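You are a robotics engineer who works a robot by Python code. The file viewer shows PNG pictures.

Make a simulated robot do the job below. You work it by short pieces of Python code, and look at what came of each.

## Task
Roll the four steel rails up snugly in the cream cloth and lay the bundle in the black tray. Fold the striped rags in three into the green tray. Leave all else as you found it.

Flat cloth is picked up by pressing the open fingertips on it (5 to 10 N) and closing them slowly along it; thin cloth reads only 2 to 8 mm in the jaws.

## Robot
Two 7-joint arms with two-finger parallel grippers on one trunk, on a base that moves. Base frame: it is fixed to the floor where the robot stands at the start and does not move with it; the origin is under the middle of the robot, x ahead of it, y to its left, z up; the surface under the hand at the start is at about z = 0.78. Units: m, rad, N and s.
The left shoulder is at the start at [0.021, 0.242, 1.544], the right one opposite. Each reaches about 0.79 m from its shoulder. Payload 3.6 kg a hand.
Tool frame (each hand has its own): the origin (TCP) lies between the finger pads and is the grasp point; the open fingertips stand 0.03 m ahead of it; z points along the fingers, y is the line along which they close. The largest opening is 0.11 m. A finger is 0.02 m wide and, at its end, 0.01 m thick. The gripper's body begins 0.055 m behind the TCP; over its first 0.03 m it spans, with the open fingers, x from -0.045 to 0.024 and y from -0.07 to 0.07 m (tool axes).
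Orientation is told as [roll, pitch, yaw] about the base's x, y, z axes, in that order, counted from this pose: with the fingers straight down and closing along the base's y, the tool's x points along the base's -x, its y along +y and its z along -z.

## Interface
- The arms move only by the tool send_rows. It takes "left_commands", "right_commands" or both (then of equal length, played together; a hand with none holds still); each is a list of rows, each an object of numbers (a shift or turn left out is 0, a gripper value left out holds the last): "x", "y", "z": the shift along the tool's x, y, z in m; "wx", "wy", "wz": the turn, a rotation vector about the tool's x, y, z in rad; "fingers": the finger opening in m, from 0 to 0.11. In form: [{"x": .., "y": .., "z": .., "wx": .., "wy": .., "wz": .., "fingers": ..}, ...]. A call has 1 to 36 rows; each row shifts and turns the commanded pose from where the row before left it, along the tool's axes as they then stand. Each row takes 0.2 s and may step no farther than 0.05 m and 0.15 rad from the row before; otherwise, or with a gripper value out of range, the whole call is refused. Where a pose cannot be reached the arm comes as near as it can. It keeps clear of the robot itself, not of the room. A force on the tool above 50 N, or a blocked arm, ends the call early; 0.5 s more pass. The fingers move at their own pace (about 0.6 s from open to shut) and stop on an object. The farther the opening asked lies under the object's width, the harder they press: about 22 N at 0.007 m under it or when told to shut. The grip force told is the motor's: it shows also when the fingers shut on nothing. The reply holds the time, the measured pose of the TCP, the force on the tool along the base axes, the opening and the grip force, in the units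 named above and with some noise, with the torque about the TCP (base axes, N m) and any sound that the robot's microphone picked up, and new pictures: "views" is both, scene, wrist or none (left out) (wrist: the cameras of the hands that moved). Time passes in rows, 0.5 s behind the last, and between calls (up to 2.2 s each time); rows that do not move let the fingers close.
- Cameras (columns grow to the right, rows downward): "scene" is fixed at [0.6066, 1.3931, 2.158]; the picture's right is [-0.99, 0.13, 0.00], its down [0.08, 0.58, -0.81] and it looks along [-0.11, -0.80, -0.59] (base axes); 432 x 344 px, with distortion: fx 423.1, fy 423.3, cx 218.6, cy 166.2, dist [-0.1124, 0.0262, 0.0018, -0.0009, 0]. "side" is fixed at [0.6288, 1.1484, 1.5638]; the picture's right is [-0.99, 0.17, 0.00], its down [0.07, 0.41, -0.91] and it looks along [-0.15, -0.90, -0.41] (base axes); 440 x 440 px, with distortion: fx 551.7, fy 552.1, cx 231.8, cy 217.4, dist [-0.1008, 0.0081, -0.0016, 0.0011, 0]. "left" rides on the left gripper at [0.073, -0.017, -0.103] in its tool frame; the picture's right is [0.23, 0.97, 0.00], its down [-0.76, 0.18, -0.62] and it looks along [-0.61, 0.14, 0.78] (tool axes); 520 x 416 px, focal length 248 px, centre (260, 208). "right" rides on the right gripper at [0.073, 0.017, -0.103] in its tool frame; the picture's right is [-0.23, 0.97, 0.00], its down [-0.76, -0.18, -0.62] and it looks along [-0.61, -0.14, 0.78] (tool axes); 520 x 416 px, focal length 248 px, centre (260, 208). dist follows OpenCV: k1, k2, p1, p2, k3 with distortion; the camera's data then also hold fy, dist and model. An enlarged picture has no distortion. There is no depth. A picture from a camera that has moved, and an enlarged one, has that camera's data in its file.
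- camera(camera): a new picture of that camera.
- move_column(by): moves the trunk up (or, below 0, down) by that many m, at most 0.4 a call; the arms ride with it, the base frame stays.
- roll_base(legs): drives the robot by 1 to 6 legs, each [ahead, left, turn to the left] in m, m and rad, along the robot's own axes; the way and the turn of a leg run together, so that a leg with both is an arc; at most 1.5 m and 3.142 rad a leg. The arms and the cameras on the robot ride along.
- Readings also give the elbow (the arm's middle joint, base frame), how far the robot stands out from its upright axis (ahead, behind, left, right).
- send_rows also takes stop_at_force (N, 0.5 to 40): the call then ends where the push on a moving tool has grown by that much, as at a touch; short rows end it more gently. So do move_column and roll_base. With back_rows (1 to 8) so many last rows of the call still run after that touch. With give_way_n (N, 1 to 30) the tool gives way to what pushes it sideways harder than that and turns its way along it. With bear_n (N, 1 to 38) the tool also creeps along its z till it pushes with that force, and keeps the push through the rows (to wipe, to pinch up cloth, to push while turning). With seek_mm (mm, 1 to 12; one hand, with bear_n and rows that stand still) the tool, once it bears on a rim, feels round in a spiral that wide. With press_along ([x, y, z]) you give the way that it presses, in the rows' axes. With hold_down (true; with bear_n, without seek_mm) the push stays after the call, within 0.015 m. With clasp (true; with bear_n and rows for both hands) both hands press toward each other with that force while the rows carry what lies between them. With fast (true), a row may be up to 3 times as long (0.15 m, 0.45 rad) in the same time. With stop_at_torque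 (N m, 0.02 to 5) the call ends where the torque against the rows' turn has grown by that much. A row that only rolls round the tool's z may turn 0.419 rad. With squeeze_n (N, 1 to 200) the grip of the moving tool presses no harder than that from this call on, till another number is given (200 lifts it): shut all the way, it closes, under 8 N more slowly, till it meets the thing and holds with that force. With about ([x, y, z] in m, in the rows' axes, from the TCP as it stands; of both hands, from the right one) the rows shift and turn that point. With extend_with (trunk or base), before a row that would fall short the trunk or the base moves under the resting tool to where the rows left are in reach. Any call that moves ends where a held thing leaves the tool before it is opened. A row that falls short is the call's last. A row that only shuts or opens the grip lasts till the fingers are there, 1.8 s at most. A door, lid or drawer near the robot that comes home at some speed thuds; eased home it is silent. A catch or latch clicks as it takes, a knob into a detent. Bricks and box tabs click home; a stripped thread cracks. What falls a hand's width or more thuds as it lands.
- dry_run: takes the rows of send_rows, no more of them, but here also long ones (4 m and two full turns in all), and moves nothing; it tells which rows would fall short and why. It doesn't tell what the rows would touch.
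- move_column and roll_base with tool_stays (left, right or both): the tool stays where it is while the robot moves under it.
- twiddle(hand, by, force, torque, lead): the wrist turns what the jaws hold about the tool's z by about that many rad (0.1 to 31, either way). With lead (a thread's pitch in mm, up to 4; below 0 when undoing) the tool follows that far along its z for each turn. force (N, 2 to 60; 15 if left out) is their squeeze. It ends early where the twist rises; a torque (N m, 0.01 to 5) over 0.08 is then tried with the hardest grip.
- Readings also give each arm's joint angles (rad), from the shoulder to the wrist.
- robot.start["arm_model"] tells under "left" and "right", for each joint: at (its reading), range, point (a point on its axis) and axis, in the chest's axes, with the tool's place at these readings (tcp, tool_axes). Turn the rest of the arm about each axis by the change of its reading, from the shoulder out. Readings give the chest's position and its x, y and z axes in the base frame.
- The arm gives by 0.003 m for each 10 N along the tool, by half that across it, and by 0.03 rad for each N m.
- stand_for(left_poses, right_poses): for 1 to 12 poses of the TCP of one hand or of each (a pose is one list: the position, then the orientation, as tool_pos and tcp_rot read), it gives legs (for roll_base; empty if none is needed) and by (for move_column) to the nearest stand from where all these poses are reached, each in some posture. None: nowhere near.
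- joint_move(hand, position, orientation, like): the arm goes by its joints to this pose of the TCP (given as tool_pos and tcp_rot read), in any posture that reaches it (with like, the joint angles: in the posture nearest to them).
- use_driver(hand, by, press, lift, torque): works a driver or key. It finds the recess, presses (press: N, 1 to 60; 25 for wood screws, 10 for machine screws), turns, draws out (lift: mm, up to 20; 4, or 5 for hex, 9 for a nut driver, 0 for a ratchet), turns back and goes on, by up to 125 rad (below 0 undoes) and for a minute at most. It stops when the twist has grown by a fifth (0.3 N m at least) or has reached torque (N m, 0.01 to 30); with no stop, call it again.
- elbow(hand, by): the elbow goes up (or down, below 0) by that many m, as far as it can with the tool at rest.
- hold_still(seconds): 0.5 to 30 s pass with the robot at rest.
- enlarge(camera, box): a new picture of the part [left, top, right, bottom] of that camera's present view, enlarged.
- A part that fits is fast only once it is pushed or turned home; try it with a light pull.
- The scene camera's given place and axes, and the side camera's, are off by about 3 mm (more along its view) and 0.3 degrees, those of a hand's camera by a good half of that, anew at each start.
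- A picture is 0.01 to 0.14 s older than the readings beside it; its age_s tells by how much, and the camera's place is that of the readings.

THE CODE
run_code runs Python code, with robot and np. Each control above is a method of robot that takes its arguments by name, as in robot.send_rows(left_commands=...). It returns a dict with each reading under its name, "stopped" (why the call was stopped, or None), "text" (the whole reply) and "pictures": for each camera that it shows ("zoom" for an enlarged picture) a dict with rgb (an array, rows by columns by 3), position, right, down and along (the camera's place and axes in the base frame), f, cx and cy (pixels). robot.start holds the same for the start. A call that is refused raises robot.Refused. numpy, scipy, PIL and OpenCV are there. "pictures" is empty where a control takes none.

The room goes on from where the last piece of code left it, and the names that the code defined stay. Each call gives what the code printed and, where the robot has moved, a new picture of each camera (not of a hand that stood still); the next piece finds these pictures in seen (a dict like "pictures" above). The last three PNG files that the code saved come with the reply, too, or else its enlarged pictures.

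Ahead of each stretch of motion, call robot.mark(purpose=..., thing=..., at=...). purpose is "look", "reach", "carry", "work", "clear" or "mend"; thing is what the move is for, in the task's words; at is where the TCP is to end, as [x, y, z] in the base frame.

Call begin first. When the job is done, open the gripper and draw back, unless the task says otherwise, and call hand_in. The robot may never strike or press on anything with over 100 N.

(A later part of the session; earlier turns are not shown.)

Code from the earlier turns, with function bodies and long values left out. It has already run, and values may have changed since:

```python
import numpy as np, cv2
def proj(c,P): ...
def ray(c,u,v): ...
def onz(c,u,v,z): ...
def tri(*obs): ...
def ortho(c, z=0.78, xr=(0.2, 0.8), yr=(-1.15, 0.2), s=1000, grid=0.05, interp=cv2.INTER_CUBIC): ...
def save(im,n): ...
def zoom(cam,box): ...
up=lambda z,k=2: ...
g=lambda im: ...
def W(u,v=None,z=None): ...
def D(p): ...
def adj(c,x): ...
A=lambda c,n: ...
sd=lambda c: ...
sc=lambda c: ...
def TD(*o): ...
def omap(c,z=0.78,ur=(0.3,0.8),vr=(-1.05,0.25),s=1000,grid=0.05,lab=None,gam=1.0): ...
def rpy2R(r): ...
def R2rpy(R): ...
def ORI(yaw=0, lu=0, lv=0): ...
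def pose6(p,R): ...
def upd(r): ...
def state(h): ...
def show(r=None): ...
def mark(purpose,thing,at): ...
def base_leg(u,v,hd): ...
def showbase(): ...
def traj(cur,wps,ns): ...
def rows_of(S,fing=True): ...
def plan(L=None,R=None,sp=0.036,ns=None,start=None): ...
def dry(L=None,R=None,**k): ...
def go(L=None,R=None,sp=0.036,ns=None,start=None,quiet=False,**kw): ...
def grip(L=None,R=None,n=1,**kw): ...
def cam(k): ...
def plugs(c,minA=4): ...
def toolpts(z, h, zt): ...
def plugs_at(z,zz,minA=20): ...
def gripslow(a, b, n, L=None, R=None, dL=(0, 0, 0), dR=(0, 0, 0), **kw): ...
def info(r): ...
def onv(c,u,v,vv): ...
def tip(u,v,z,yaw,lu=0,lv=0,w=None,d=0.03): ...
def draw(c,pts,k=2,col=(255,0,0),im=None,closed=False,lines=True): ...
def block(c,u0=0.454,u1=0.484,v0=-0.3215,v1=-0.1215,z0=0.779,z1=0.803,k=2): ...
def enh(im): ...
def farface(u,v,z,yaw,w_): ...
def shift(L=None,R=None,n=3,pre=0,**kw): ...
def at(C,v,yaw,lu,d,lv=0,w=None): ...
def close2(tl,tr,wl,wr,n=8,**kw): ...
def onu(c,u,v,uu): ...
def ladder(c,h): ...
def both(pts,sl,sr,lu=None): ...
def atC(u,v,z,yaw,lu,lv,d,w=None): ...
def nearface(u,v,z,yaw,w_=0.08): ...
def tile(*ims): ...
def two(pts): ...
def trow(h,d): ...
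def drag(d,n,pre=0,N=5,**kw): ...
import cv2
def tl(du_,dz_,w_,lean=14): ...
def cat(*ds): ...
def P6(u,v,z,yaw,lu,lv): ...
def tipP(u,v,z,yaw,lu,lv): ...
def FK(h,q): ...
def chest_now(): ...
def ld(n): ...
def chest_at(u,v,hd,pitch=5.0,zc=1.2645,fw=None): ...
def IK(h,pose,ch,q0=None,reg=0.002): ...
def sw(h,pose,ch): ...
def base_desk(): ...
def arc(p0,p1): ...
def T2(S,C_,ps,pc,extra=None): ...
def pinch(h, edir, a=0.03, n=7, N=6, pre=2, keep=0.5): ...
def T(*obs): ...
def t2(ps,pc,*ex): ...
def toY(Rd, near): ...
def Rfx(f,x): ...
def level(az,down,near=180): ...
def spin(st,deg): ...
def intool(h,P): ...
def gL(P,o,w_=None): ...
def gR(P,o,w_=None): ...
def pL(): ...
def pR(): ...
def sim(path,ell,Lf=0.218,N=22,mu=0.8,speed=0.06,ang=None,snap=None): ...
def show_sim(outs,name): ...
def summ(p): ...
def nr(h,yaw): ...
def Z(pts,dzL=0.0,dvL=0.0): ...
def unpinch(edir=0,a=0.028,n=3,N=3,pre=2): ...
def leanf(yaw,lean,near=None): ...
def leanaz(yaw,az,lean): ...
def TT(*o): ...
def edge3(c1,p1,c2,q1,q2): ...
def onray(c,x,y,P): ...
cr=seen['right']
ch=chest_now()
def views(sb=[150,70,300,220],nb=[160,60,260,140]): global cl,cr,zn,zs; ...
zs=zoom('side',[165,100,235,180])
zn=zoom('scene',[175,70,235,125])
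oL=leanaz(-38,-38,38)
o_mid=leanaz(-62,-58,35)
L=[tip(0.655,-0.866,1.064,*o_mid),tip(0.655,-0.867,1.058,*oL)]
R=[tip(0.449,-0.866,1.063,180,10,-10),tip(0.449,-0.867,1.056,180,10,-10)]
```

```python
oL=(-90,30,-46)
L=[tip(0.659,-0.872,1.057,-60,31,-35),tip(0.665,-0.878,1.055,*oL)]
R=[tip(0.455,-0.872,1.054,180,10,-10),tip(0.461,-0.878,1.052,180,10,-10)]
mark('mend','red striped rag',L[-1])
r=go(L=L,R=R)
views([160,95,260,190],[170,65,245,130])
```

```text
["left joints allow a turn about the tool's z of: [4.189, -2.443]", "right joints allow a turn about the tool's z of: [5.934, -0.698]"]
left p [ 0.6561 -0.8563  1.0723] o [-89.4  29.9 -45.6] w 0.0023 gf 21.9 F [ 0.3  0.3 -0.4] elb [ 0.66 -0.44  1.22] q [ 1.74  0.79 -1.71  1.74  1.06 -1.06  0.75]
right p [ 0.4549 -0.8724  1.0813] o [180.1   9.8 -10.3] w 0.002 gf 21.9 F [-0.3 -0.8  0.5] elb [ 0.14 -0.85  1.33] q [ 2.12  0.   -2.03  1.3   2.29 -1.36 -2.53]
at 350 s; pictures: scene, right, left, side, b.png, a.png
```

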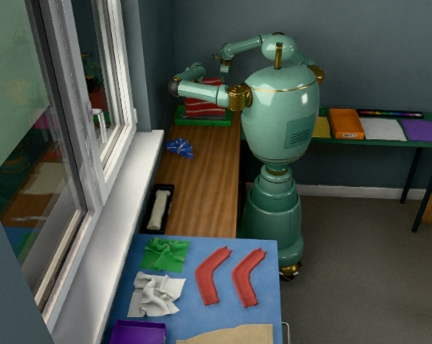

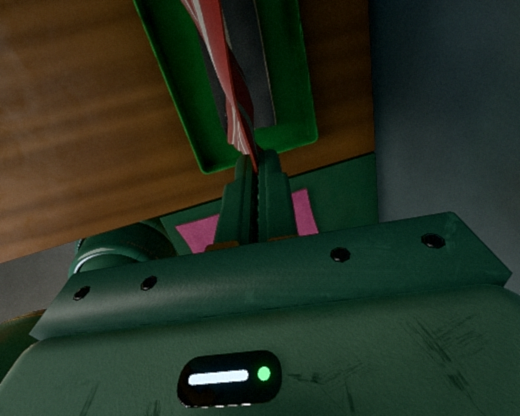

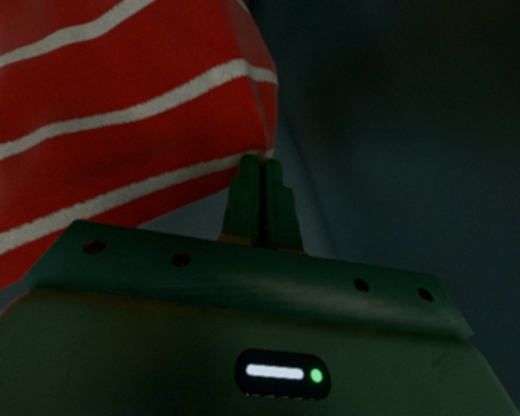

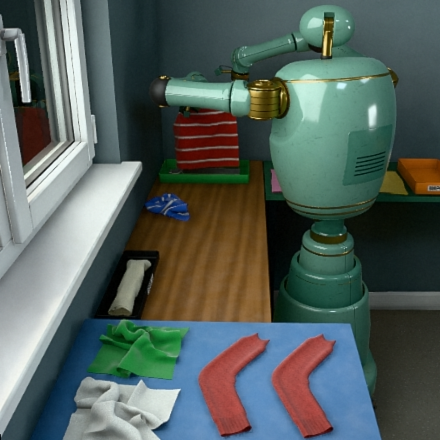

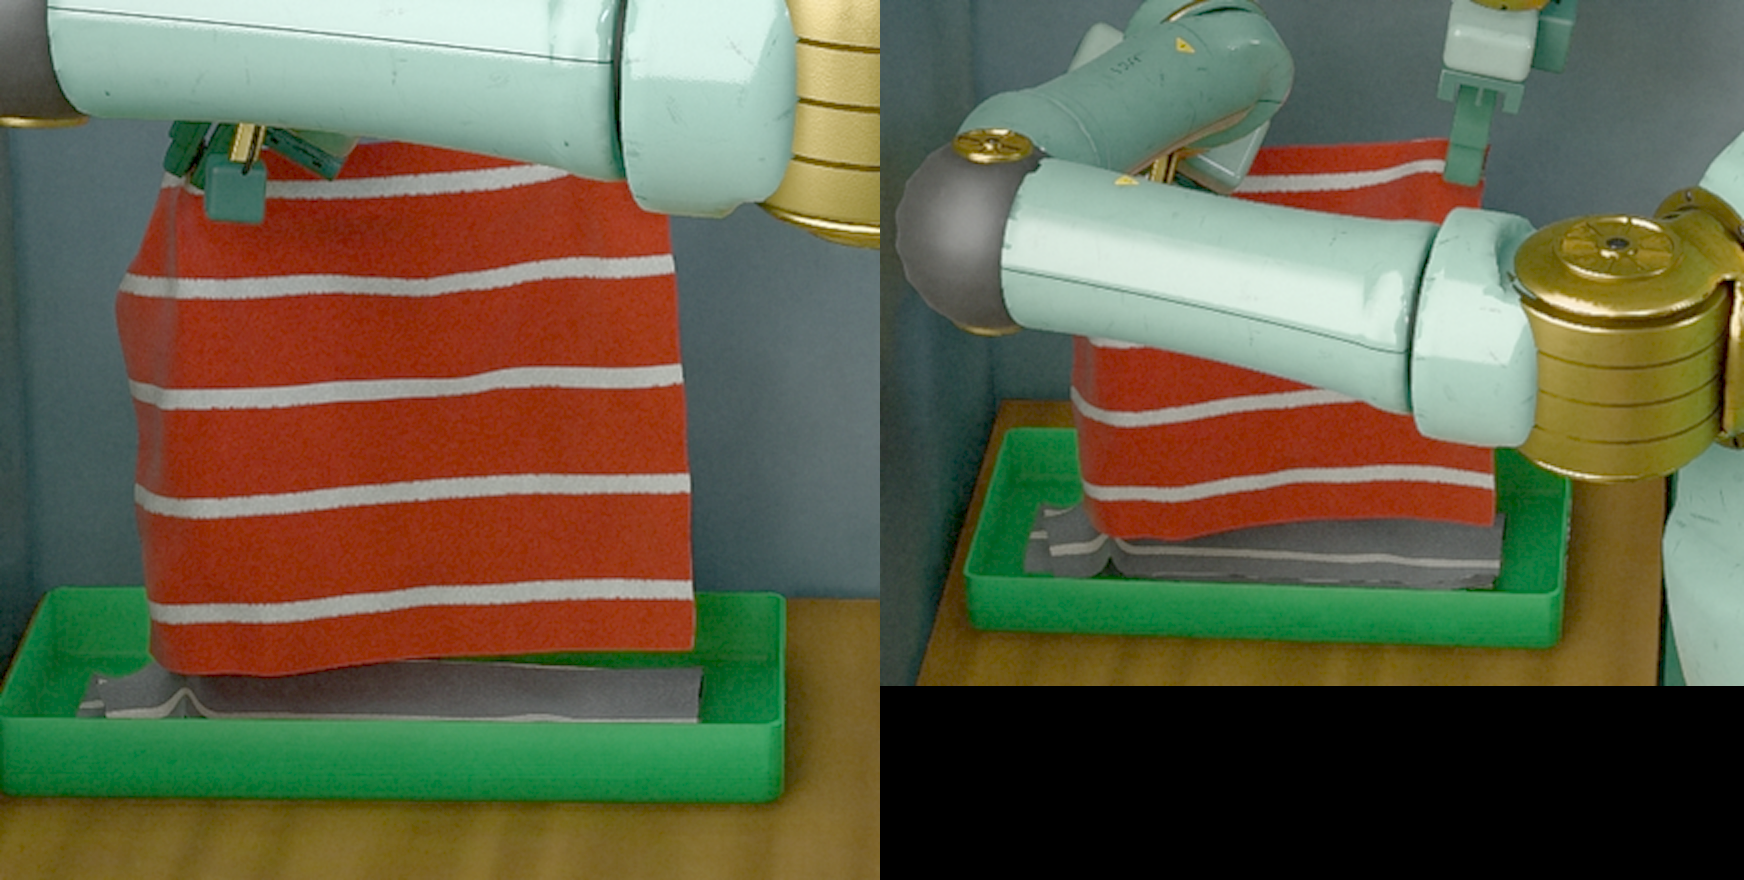

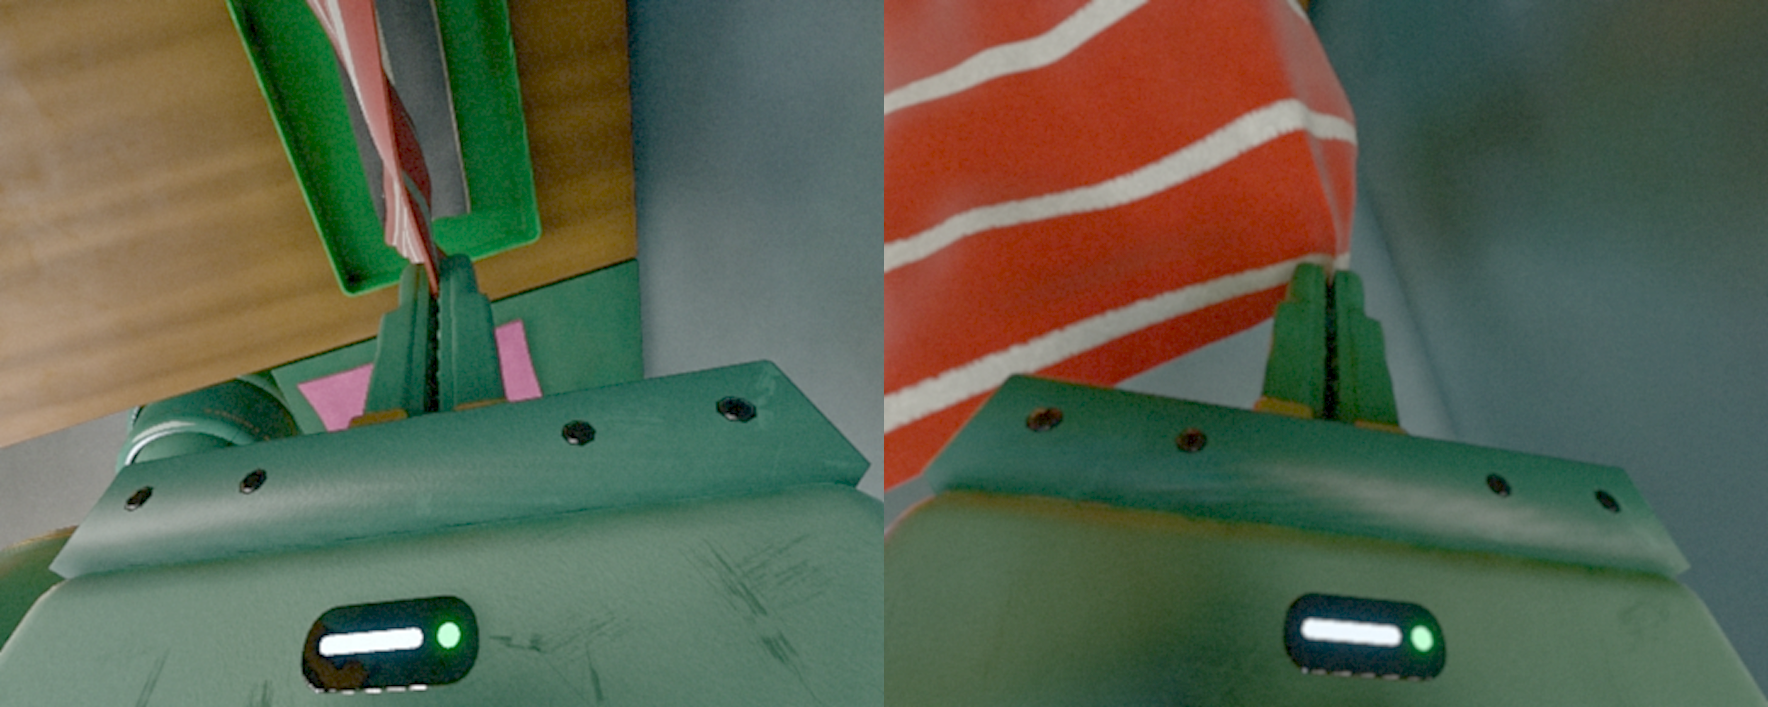

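```python
S_,N_=sd(zs),sc(zn)
def bottom_curve(c,col=0,x0=0,x1=10000,ymin=0,ymax=10000):
    im=c['rgb'].astype(int); 
    if col==0: m=(im[...,0]>1.8*im[...,1]+8)&(im[...,0]>1.8*im[...,2])&(im[...,0]>35)&(im[...,1]<0.33*im[...,0]+6)
    else: m=(im[...,2]>1.6*im[...,0]+8)&(im[...,2]>1.25*im[...,1])
    m=cv2.morphologyEx(m.astype(np.uint8),cv2.MORPH_OPEN,np.ones((3,3),np.uint8))>0
    out=[]
    for x in range(max(0,x0),min(m.shape[1],x1)):
        ys=np.nonzero(m[ymin:ymax,x])[0]
        if len(ys): out.append((x,ys.max()+ymin+0.5))
    return np.array(out)
def match(c1,P1,c2,P2,step=12):
    res=[]
    R2=np.array([ray(c2,*p) for p in P2]); b=np.array(c2['position'])-np.array(c1['position'])
    for p in P1[::step]:
        n=np.cross(b,ray(c1,*p)); n/=np.linalg.norm(n); j=np.argmin(abs(R2@n))
        res.append(np.r_[T((c1,*p),(c2,*P2[j])),abs(R2[j]@n)*2000])
    return np.array(res)
b1=bottom_curve(S_,0,70,352,280,360); b2=bottom_curve(N_,0,95,312,230,290)
print(np.round(match(S_,b1,N_,b2,14),3))
print(TT((S_,693/2,650/2),(N_,(1495-880)/2,526/2)),TT((S_,150/2,652/2),(N_,(1084-880)/2,518/2)))
```

```text
[[ 0.684 -0.827  0.877  0.222]
 [ 0.674 -0.837  0.83   0.17 ]
 [ 0.66  -0.824  0.833  0.283]
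 [ 0.648 -0.832  0.831  0.047]
 [ 0.634 -0.826  0.832  0.468]
 [ 0.623 -0.834  0.829  0.117]
 [ 0.611 -0.846  0.827  0.137]
 [ 0.598 -0.848  0.83   0.427]
 [ 0.586 -0.852  0.829  0.12 ]
 [ 0.574 -0.862  0.827  0.104]
 [ 0.56  -0.862  0.829  0.438]
 [ 0.548 -0.865  0.829  0.179]
 [ 0.535 -0.867  0.828  0.122]
 [ 0.522 -0.864  0.83   0.414]
 [ 0.509 -0.862  0.832  0.053]
 [ 0.496 -0.871  0.829  0.132]
 [ 0.483 -0.862  0.833  0.291]
 [ 0.469 -0.858  0.835  0.116]
 [ 0.457 -0.857  0.834  0.444]
 [ 0.443 -0.849  0.838  0.056]]
(array([ 0.4371, -0.8482,  0.8379]), array([0.7, 0.7])) (array([ 0.6862, -0.8399,  0.8379]), array([0.5, 0.5]))
at 350 s; pictures: none, as the robot has not moved
```

```python
def Z2(pts,dz=0.008,dv=-0.006,gap=0.204):
    # pts: (uR,v,z,oL,lvR)
    return dict(L=[tip(p[0]+gap,p[1]+dv,p[2]+dz/2,*p[3]) for p in pts],R=[tip(p[0],p[1],p[2]-dz/2,180,10,p[4]) for p in pts])
P1=[(0.466,-0.878,1.024,oL,-10),(0.457,-0.899,1.003,oL,-10),(0.449,-0.949,0.951,oL,-10)]
z_=Z2(P1); dry(**z_,ns=[3,4,6])
mark('work','red striped rag',z_['L'][-1])
r=go(**z_,ns=[3,4,6])
views([160,105,260,190],[170,70,245,130])
```

```text
13 rows: every row is in reach
["left joints allow a turn about the tool's z of: [4.363, -3.665]", "right joints allow a turn about the tool's z of: [5.934, -0.349]"]
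left p [ 0.6426 -0.9341  0.973 ] o [-90.5  30.1 -46.3] w 0.0023 gf 22.3 F [0.4 0.6 0. ] elb [ 0.62 -0.52  1.16] q [ 1.54  0.5  -1.73  1.34  0.82 -0.86  0.76]
right p [ 0.4443 -0.944   0.9752] o [180.   10.3  -9.6] w 0.002 gf 21.6 F [-0.2 -0.5  0.6] elb [ 0.14 -0.88  1.25] q [ 1.86  0.06 -2.07  1.14  2.1  -1.22 -2.72]
at 353 s; pictures: scene, right, left, side, b.png, a.png
```

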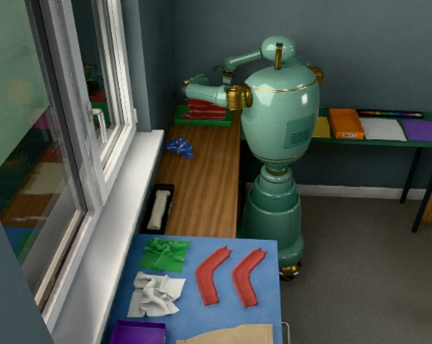

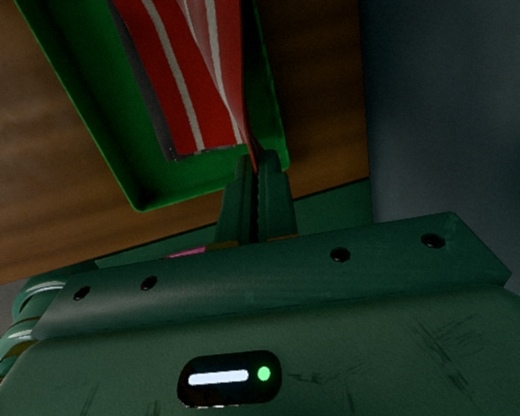

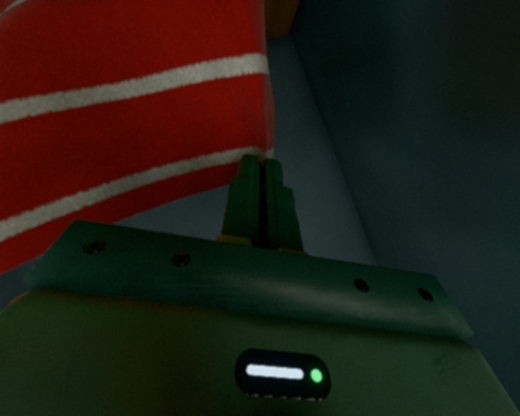

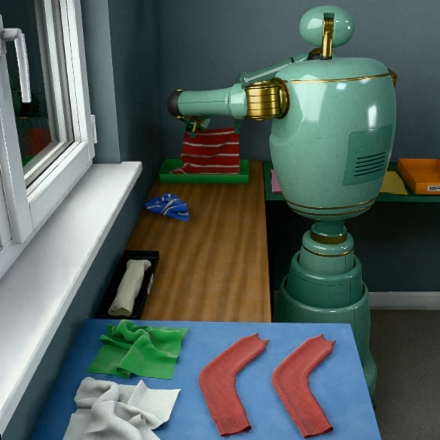

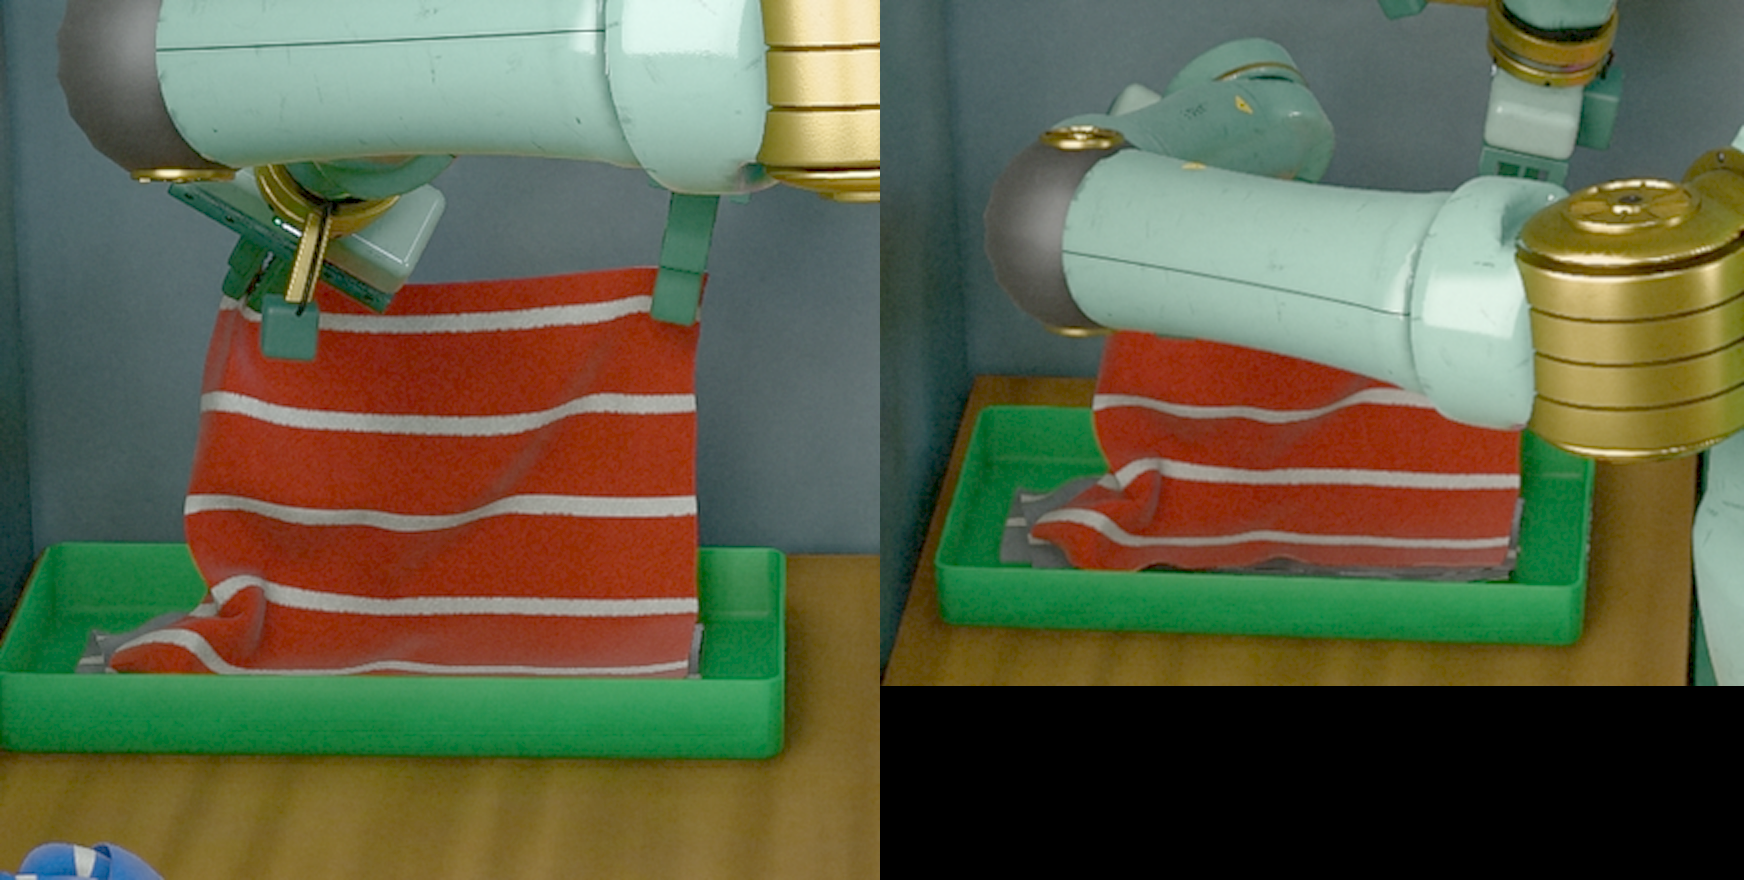

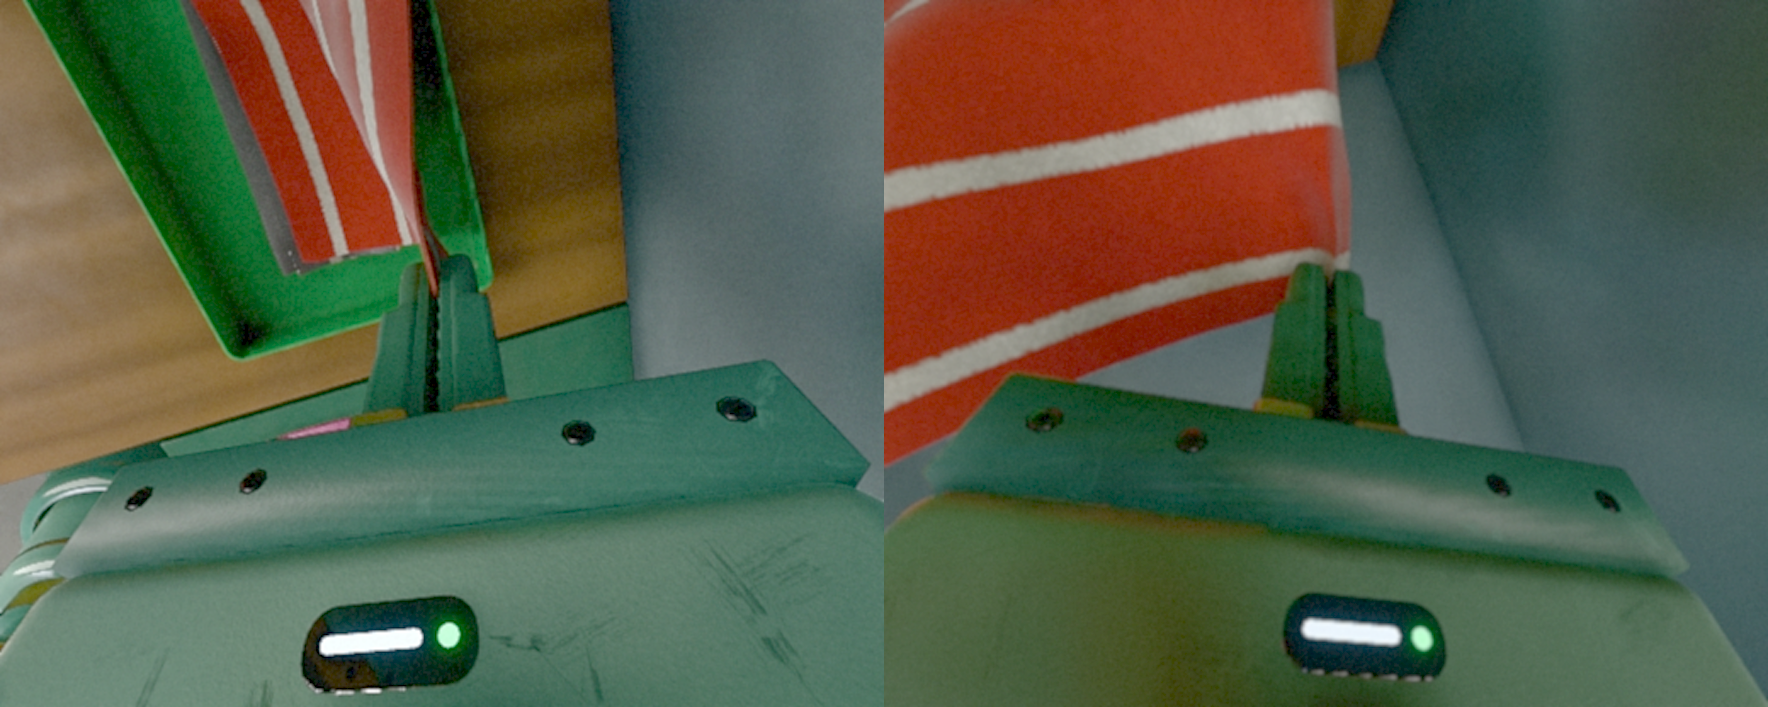

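```python
zs=zoom('side',[165,140,205,182]); zn=zoom('scene',[180,98,212,124])
save(tile(g(up(zs,2)),g(up(zn,2))),'b.png')
```

```text
at 353 s; pictures: b.png
```

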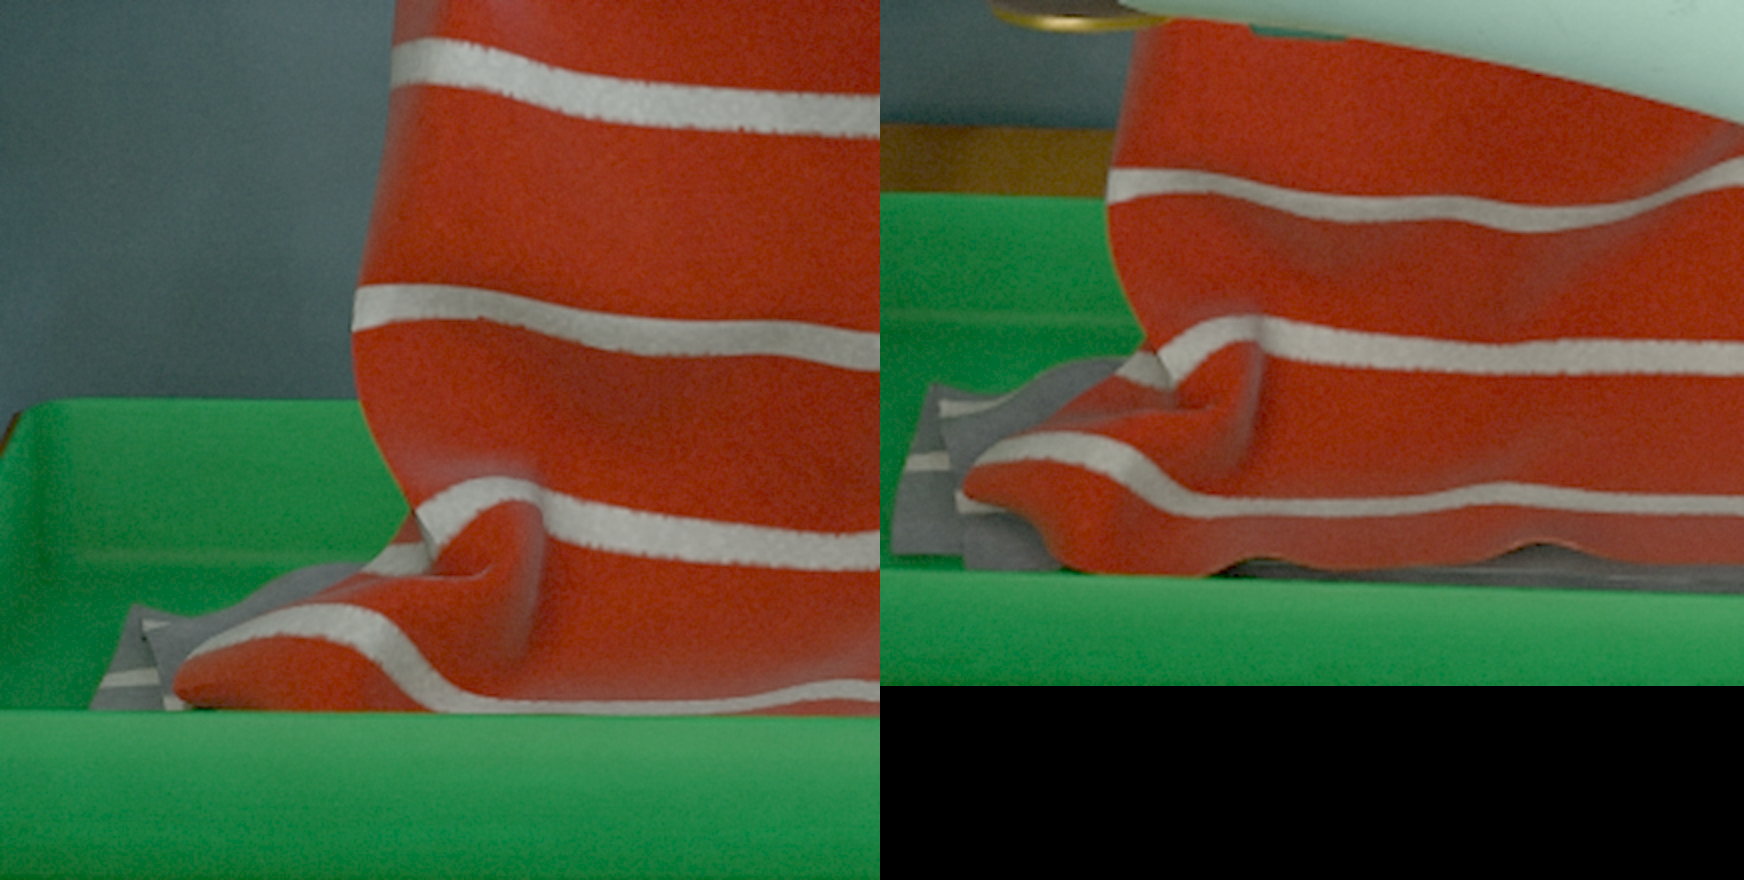

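```python
P2=[(0.451,-0.949,0.944,oL,-10),(0.454,-0.903,0.917,(-76,34,-44),-10),(0.455,-0.857,0.882,(-66,36,-42),-8)]
z_=Z2(P2,gap=0.203); dry(**z_,ns=[1,6,6])
mark('work','red striped rag',z_['L'][-1])
r=go(**z_,ns=[1,6,6])
views([160,115,260,190],[170,75,245,130])
```

```text
13 rows: every row is in reach
["left joints allow a turn about the tool's z of: [5.061, -3.142]", "right joints allow a turn about the tool's z of: [5.76, -0.524]"]
left p [ 0.645  -0.8422  0.9038] o [-66.1  35.6 -41.9] w 0.0023 gf 21.8 F [ 0.6  0.1 -0.2] elb [ 0.64 -0.45  1.11] q [ 1.29  0.7  -1.62  1.62  0.56 -1.07  1.32]
right p [ 0.4504 -0.8522  0.9069] o [179.6   9.9  -8.1] w 0.002 gf 21.8 F [-0.4 -0.7  0.5] elb [ 0.17 -0.86  1.23] q [ 1.8  -0.05 -2.15  1.29  1.94 -1.09 -2.46]
at 357 s; pictures: scene, right, left, side, b.png, a.png
```

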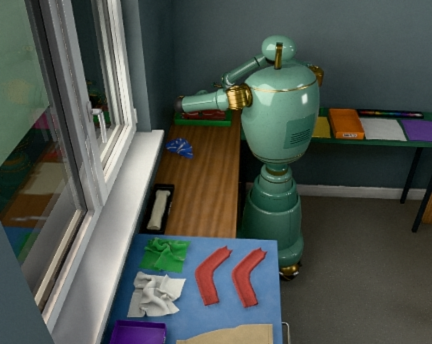

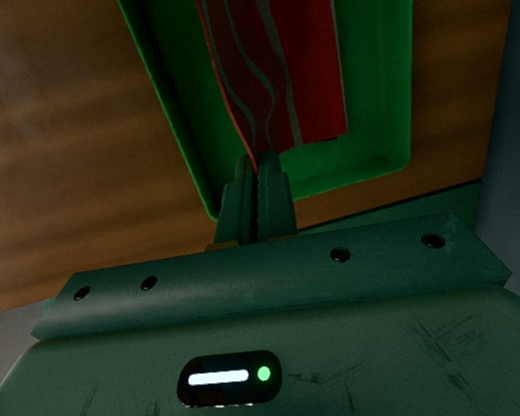

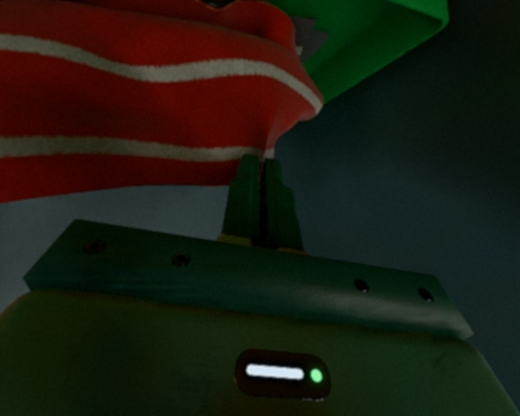

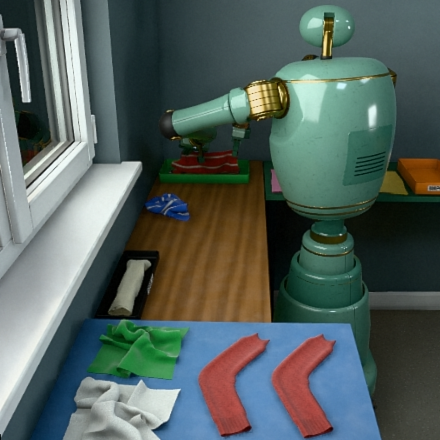

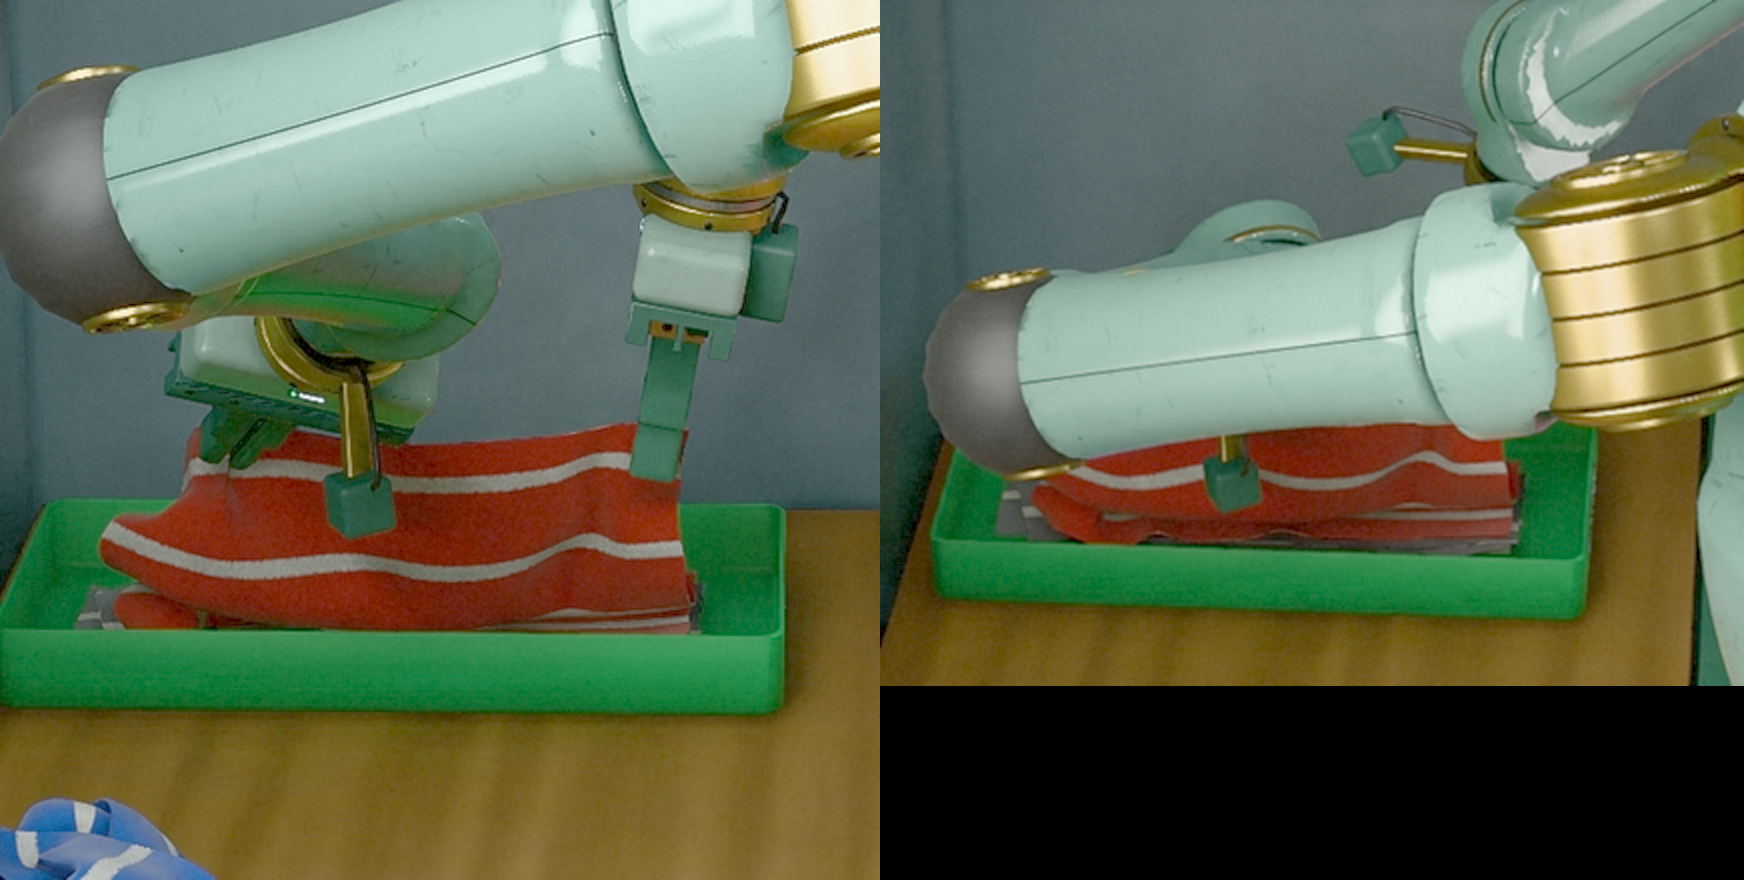

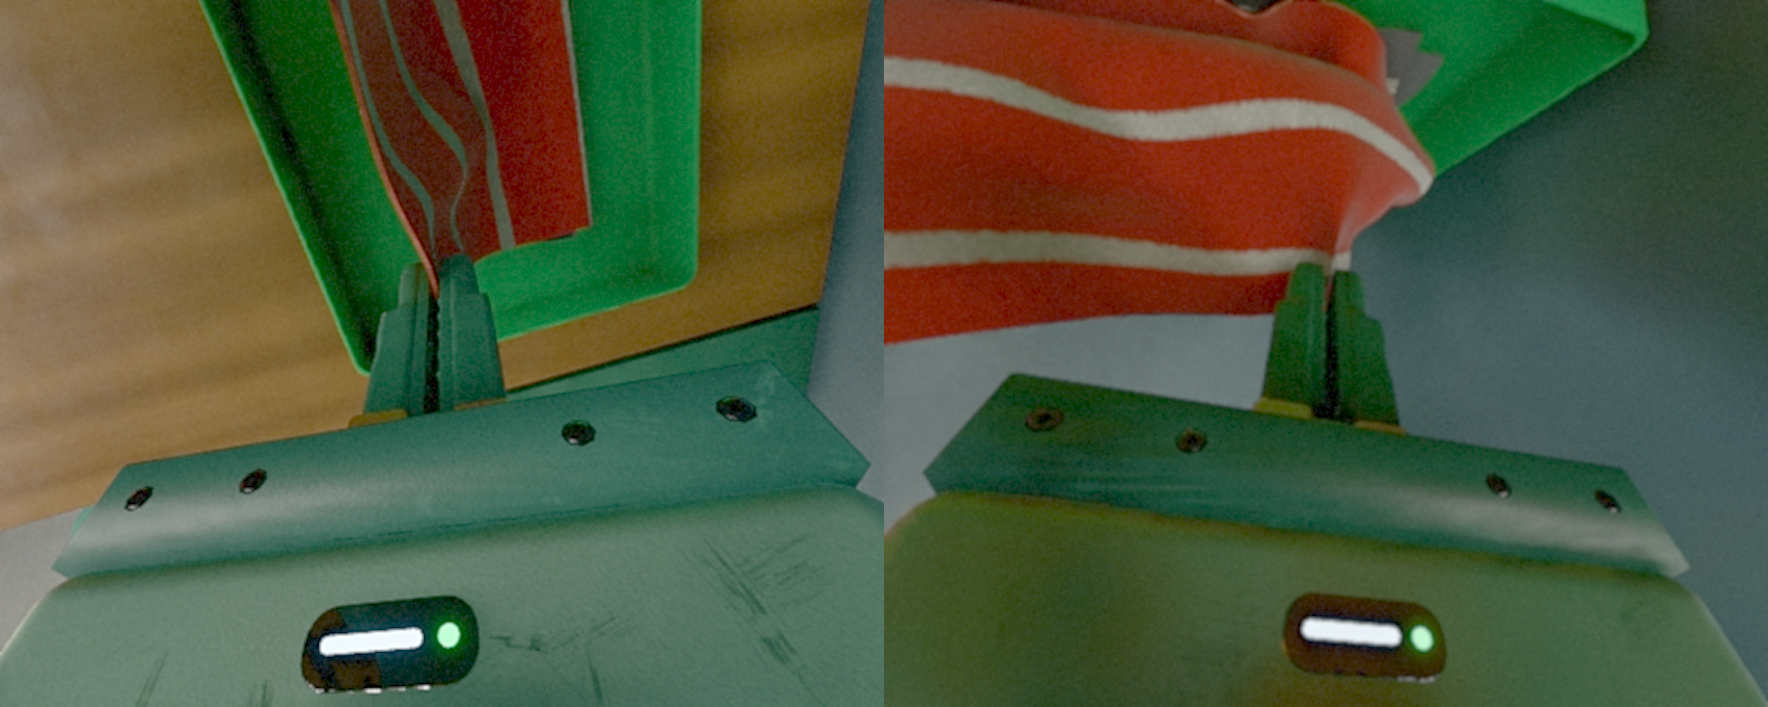

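```python
print(D(onz(cr,590/1.7,225/1.7,0.808)),D(onz(cr,508/1.7,247/1.7,0.808)),D(onz(cr,570/1.7,10/1.7,0.808)),D(onz(cr,447/1.7,10/1.7,0.810)))
L=[tip(0.657,-0.860,0.874,-66,36,-40),tip(0.656,-0.878,0.864,-70,36,-32),tip(0.655,-0.904,0.838,-76,34,-22)]
R=[tip(0.453,-0.850,0.863,180,10,-8),tip(0.451,-0.871,0.856,180,10,-6),tip(0.450,-0.902,0.832,180,10,-4)]
dry(L=L,R=R,ns=[2,3,4])
mark('work','red striped rag',L[-1])
r=go(L=L,R=R,ns=[2,3,4])
views([160,125,260,190],[170,80,245,130])
```

```text
[ 0.4415 -0.9385  0.808 ] [ 0.4423 -0.8953  0.808 ] [ 0.5313 -0.9386  0.808 ] [ 0.543  -0.8886  0.81  ]
9 rows: every row is in reach
["left joints allow a turn about the tool's z of: [4.189, -2.967]", "right joints allow a turn about the tool's z of: [5.061, -0.175]"]
left p [ 0.6389 -0.8936  0.8621] o [-75.7  34.1 -22.1] w 0.0023 gf 21.9 F [0.3 0.4 0. ] elb [ 0.58 -0.55  1.11] q [ 1.35  0.32 -1.67  1.12  0.97 -1.27  1.04]
right p [ 0.4446 -0.8994  0.8612] o [180.2  10.1  -4.2] w 0.002 gf 21.7 F [-0.2 -0.6  0.5] elb [ 0.15 -0.87  1.18] q [ 1.63  0.   -2.09  1.07  1.96 -1.07 -2.74]
at 359 s; pictures: scene, right, left, side, b.png, a.png
```

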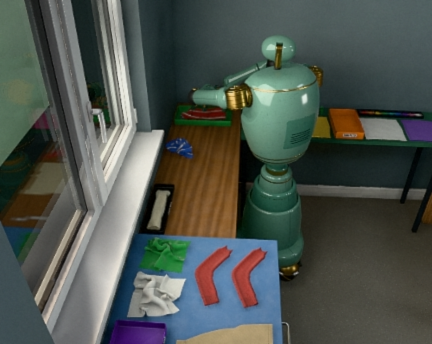

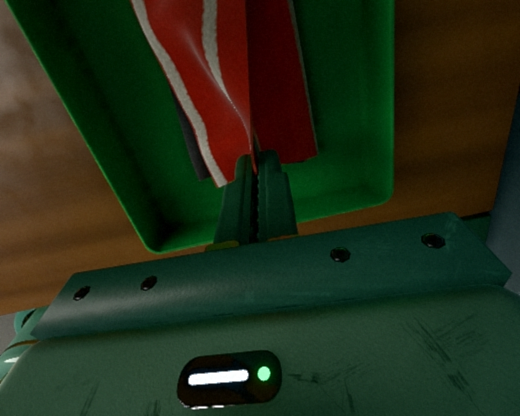

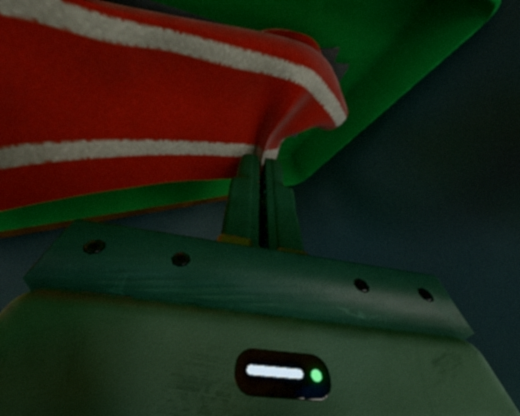

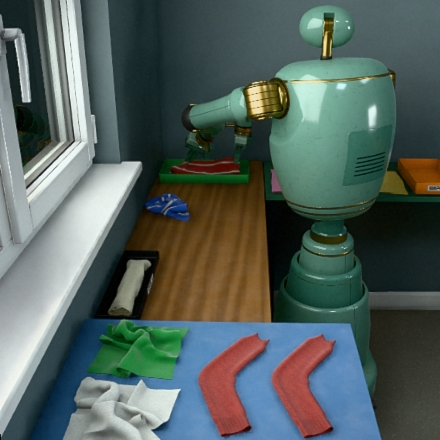

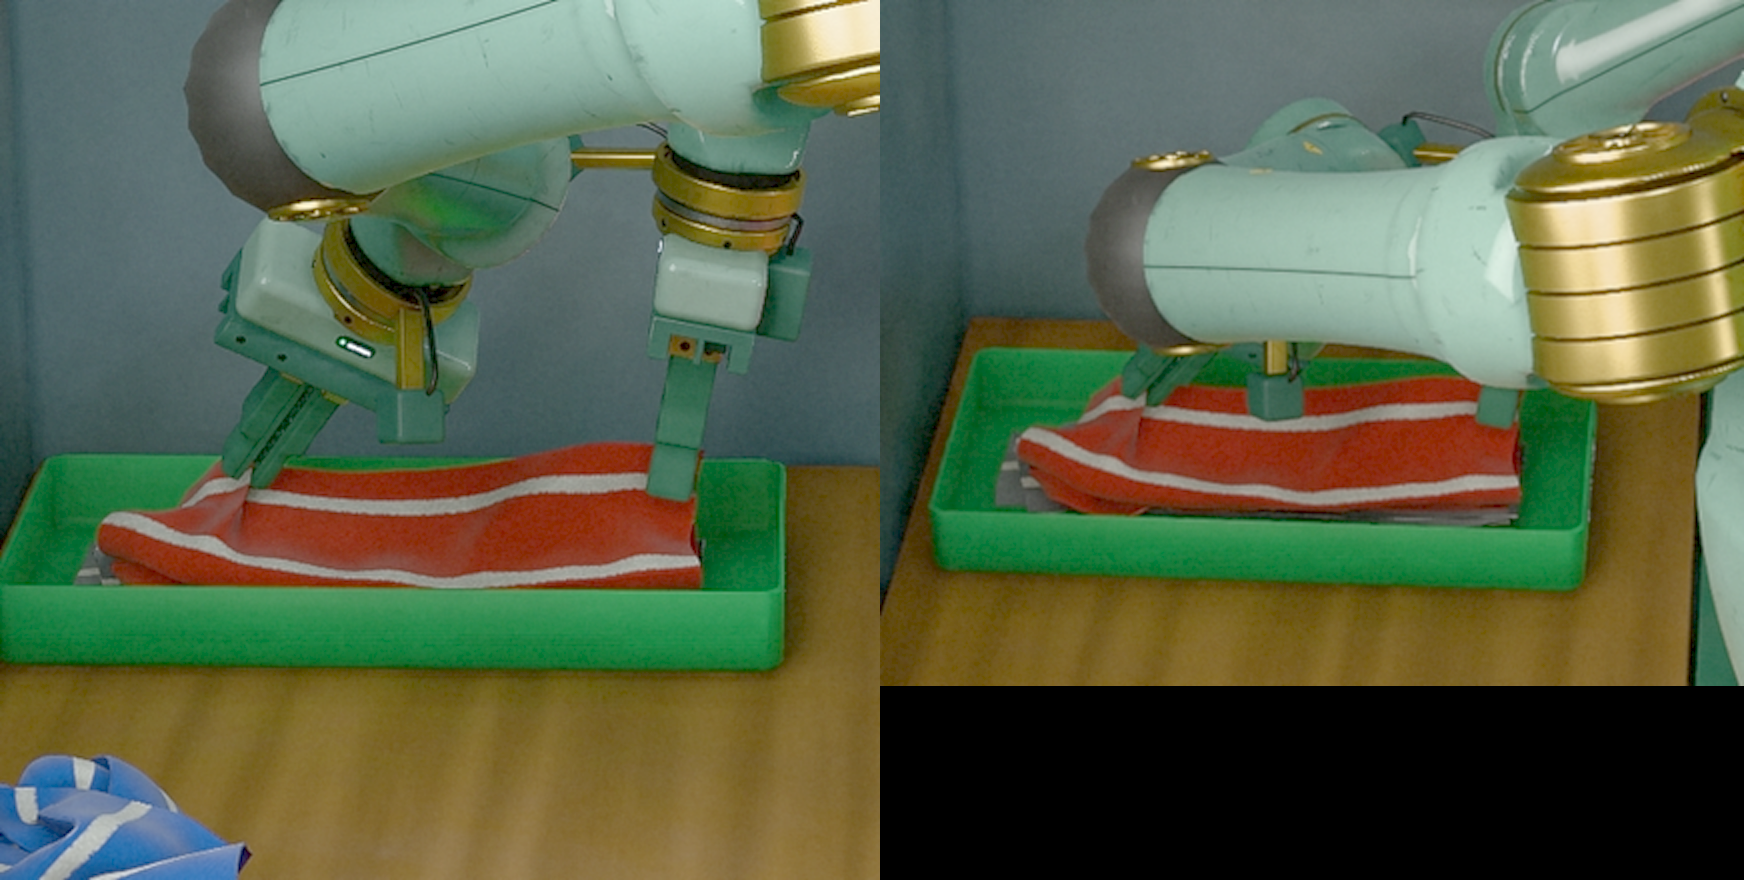

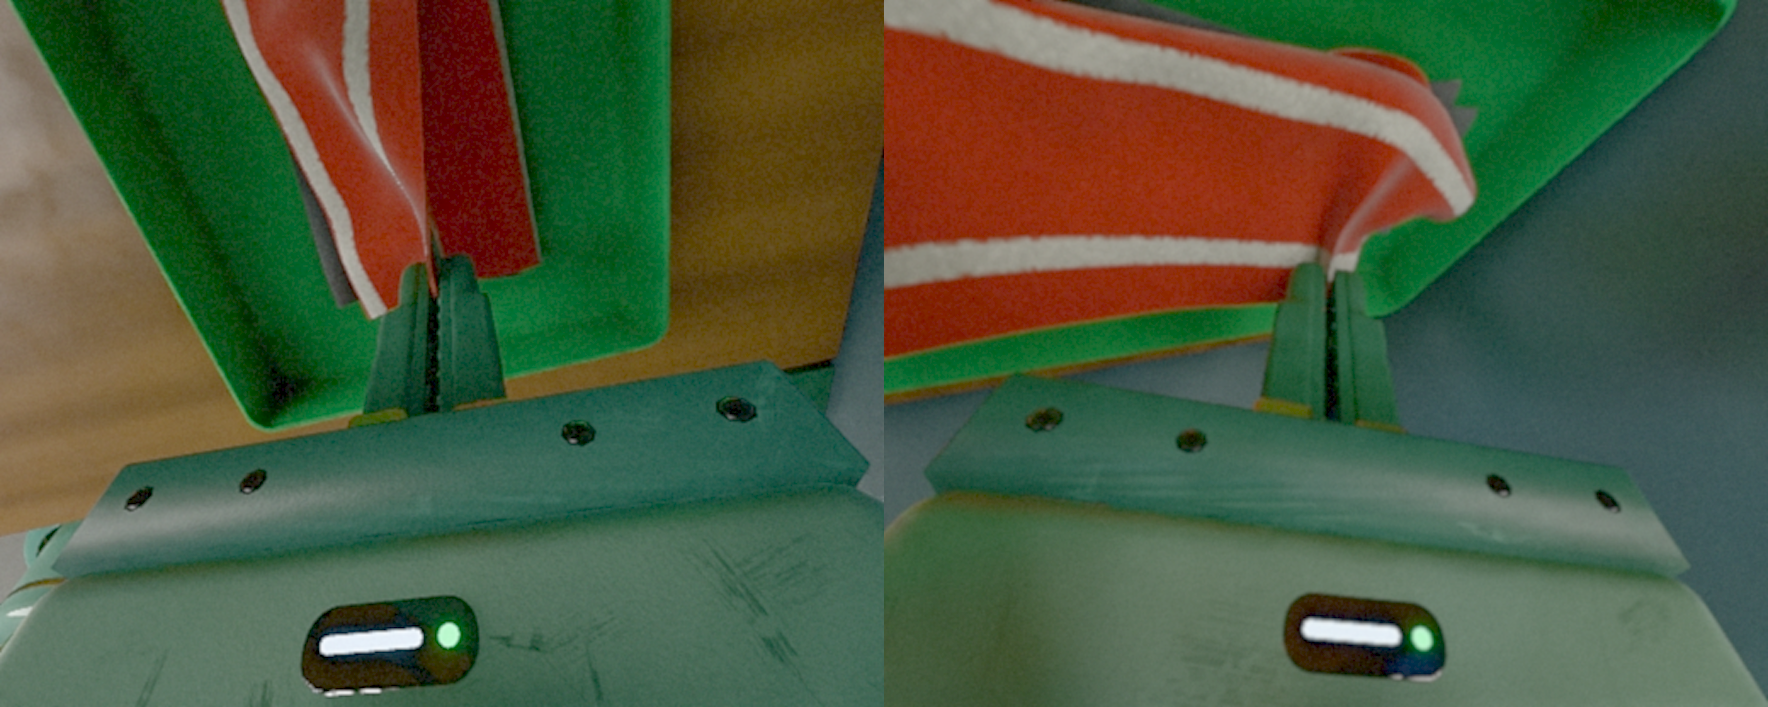

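```python
L=[tip(0.653,-0.912,0.820,-80,28,-22),tip(0.654,-0.914,0.810,-88,4,-26)]
R=[tip(0.450,-0.912,0.822,180,10,-4),tip(0.450,-0.916,0.817,180,10,-3)]
dry(L=L,R=R)
q,e,P=IK('left',L[-1],ch); print(e,np.round(q,2))
zs=zoom('side',[165,145,205,185]); zn=zoom('scene',[180,100,212,126])
save(tile(g(up(zs,2)),g(up(zn,2))),'b.png')
```

```text
5 rows: every row is in reach
8.845504498786011e-05 [ 1.24  0.3  -1.32  0.75  1.48 -1.02  0.13]
at 359 s; pictures: scene, side, b.png
```

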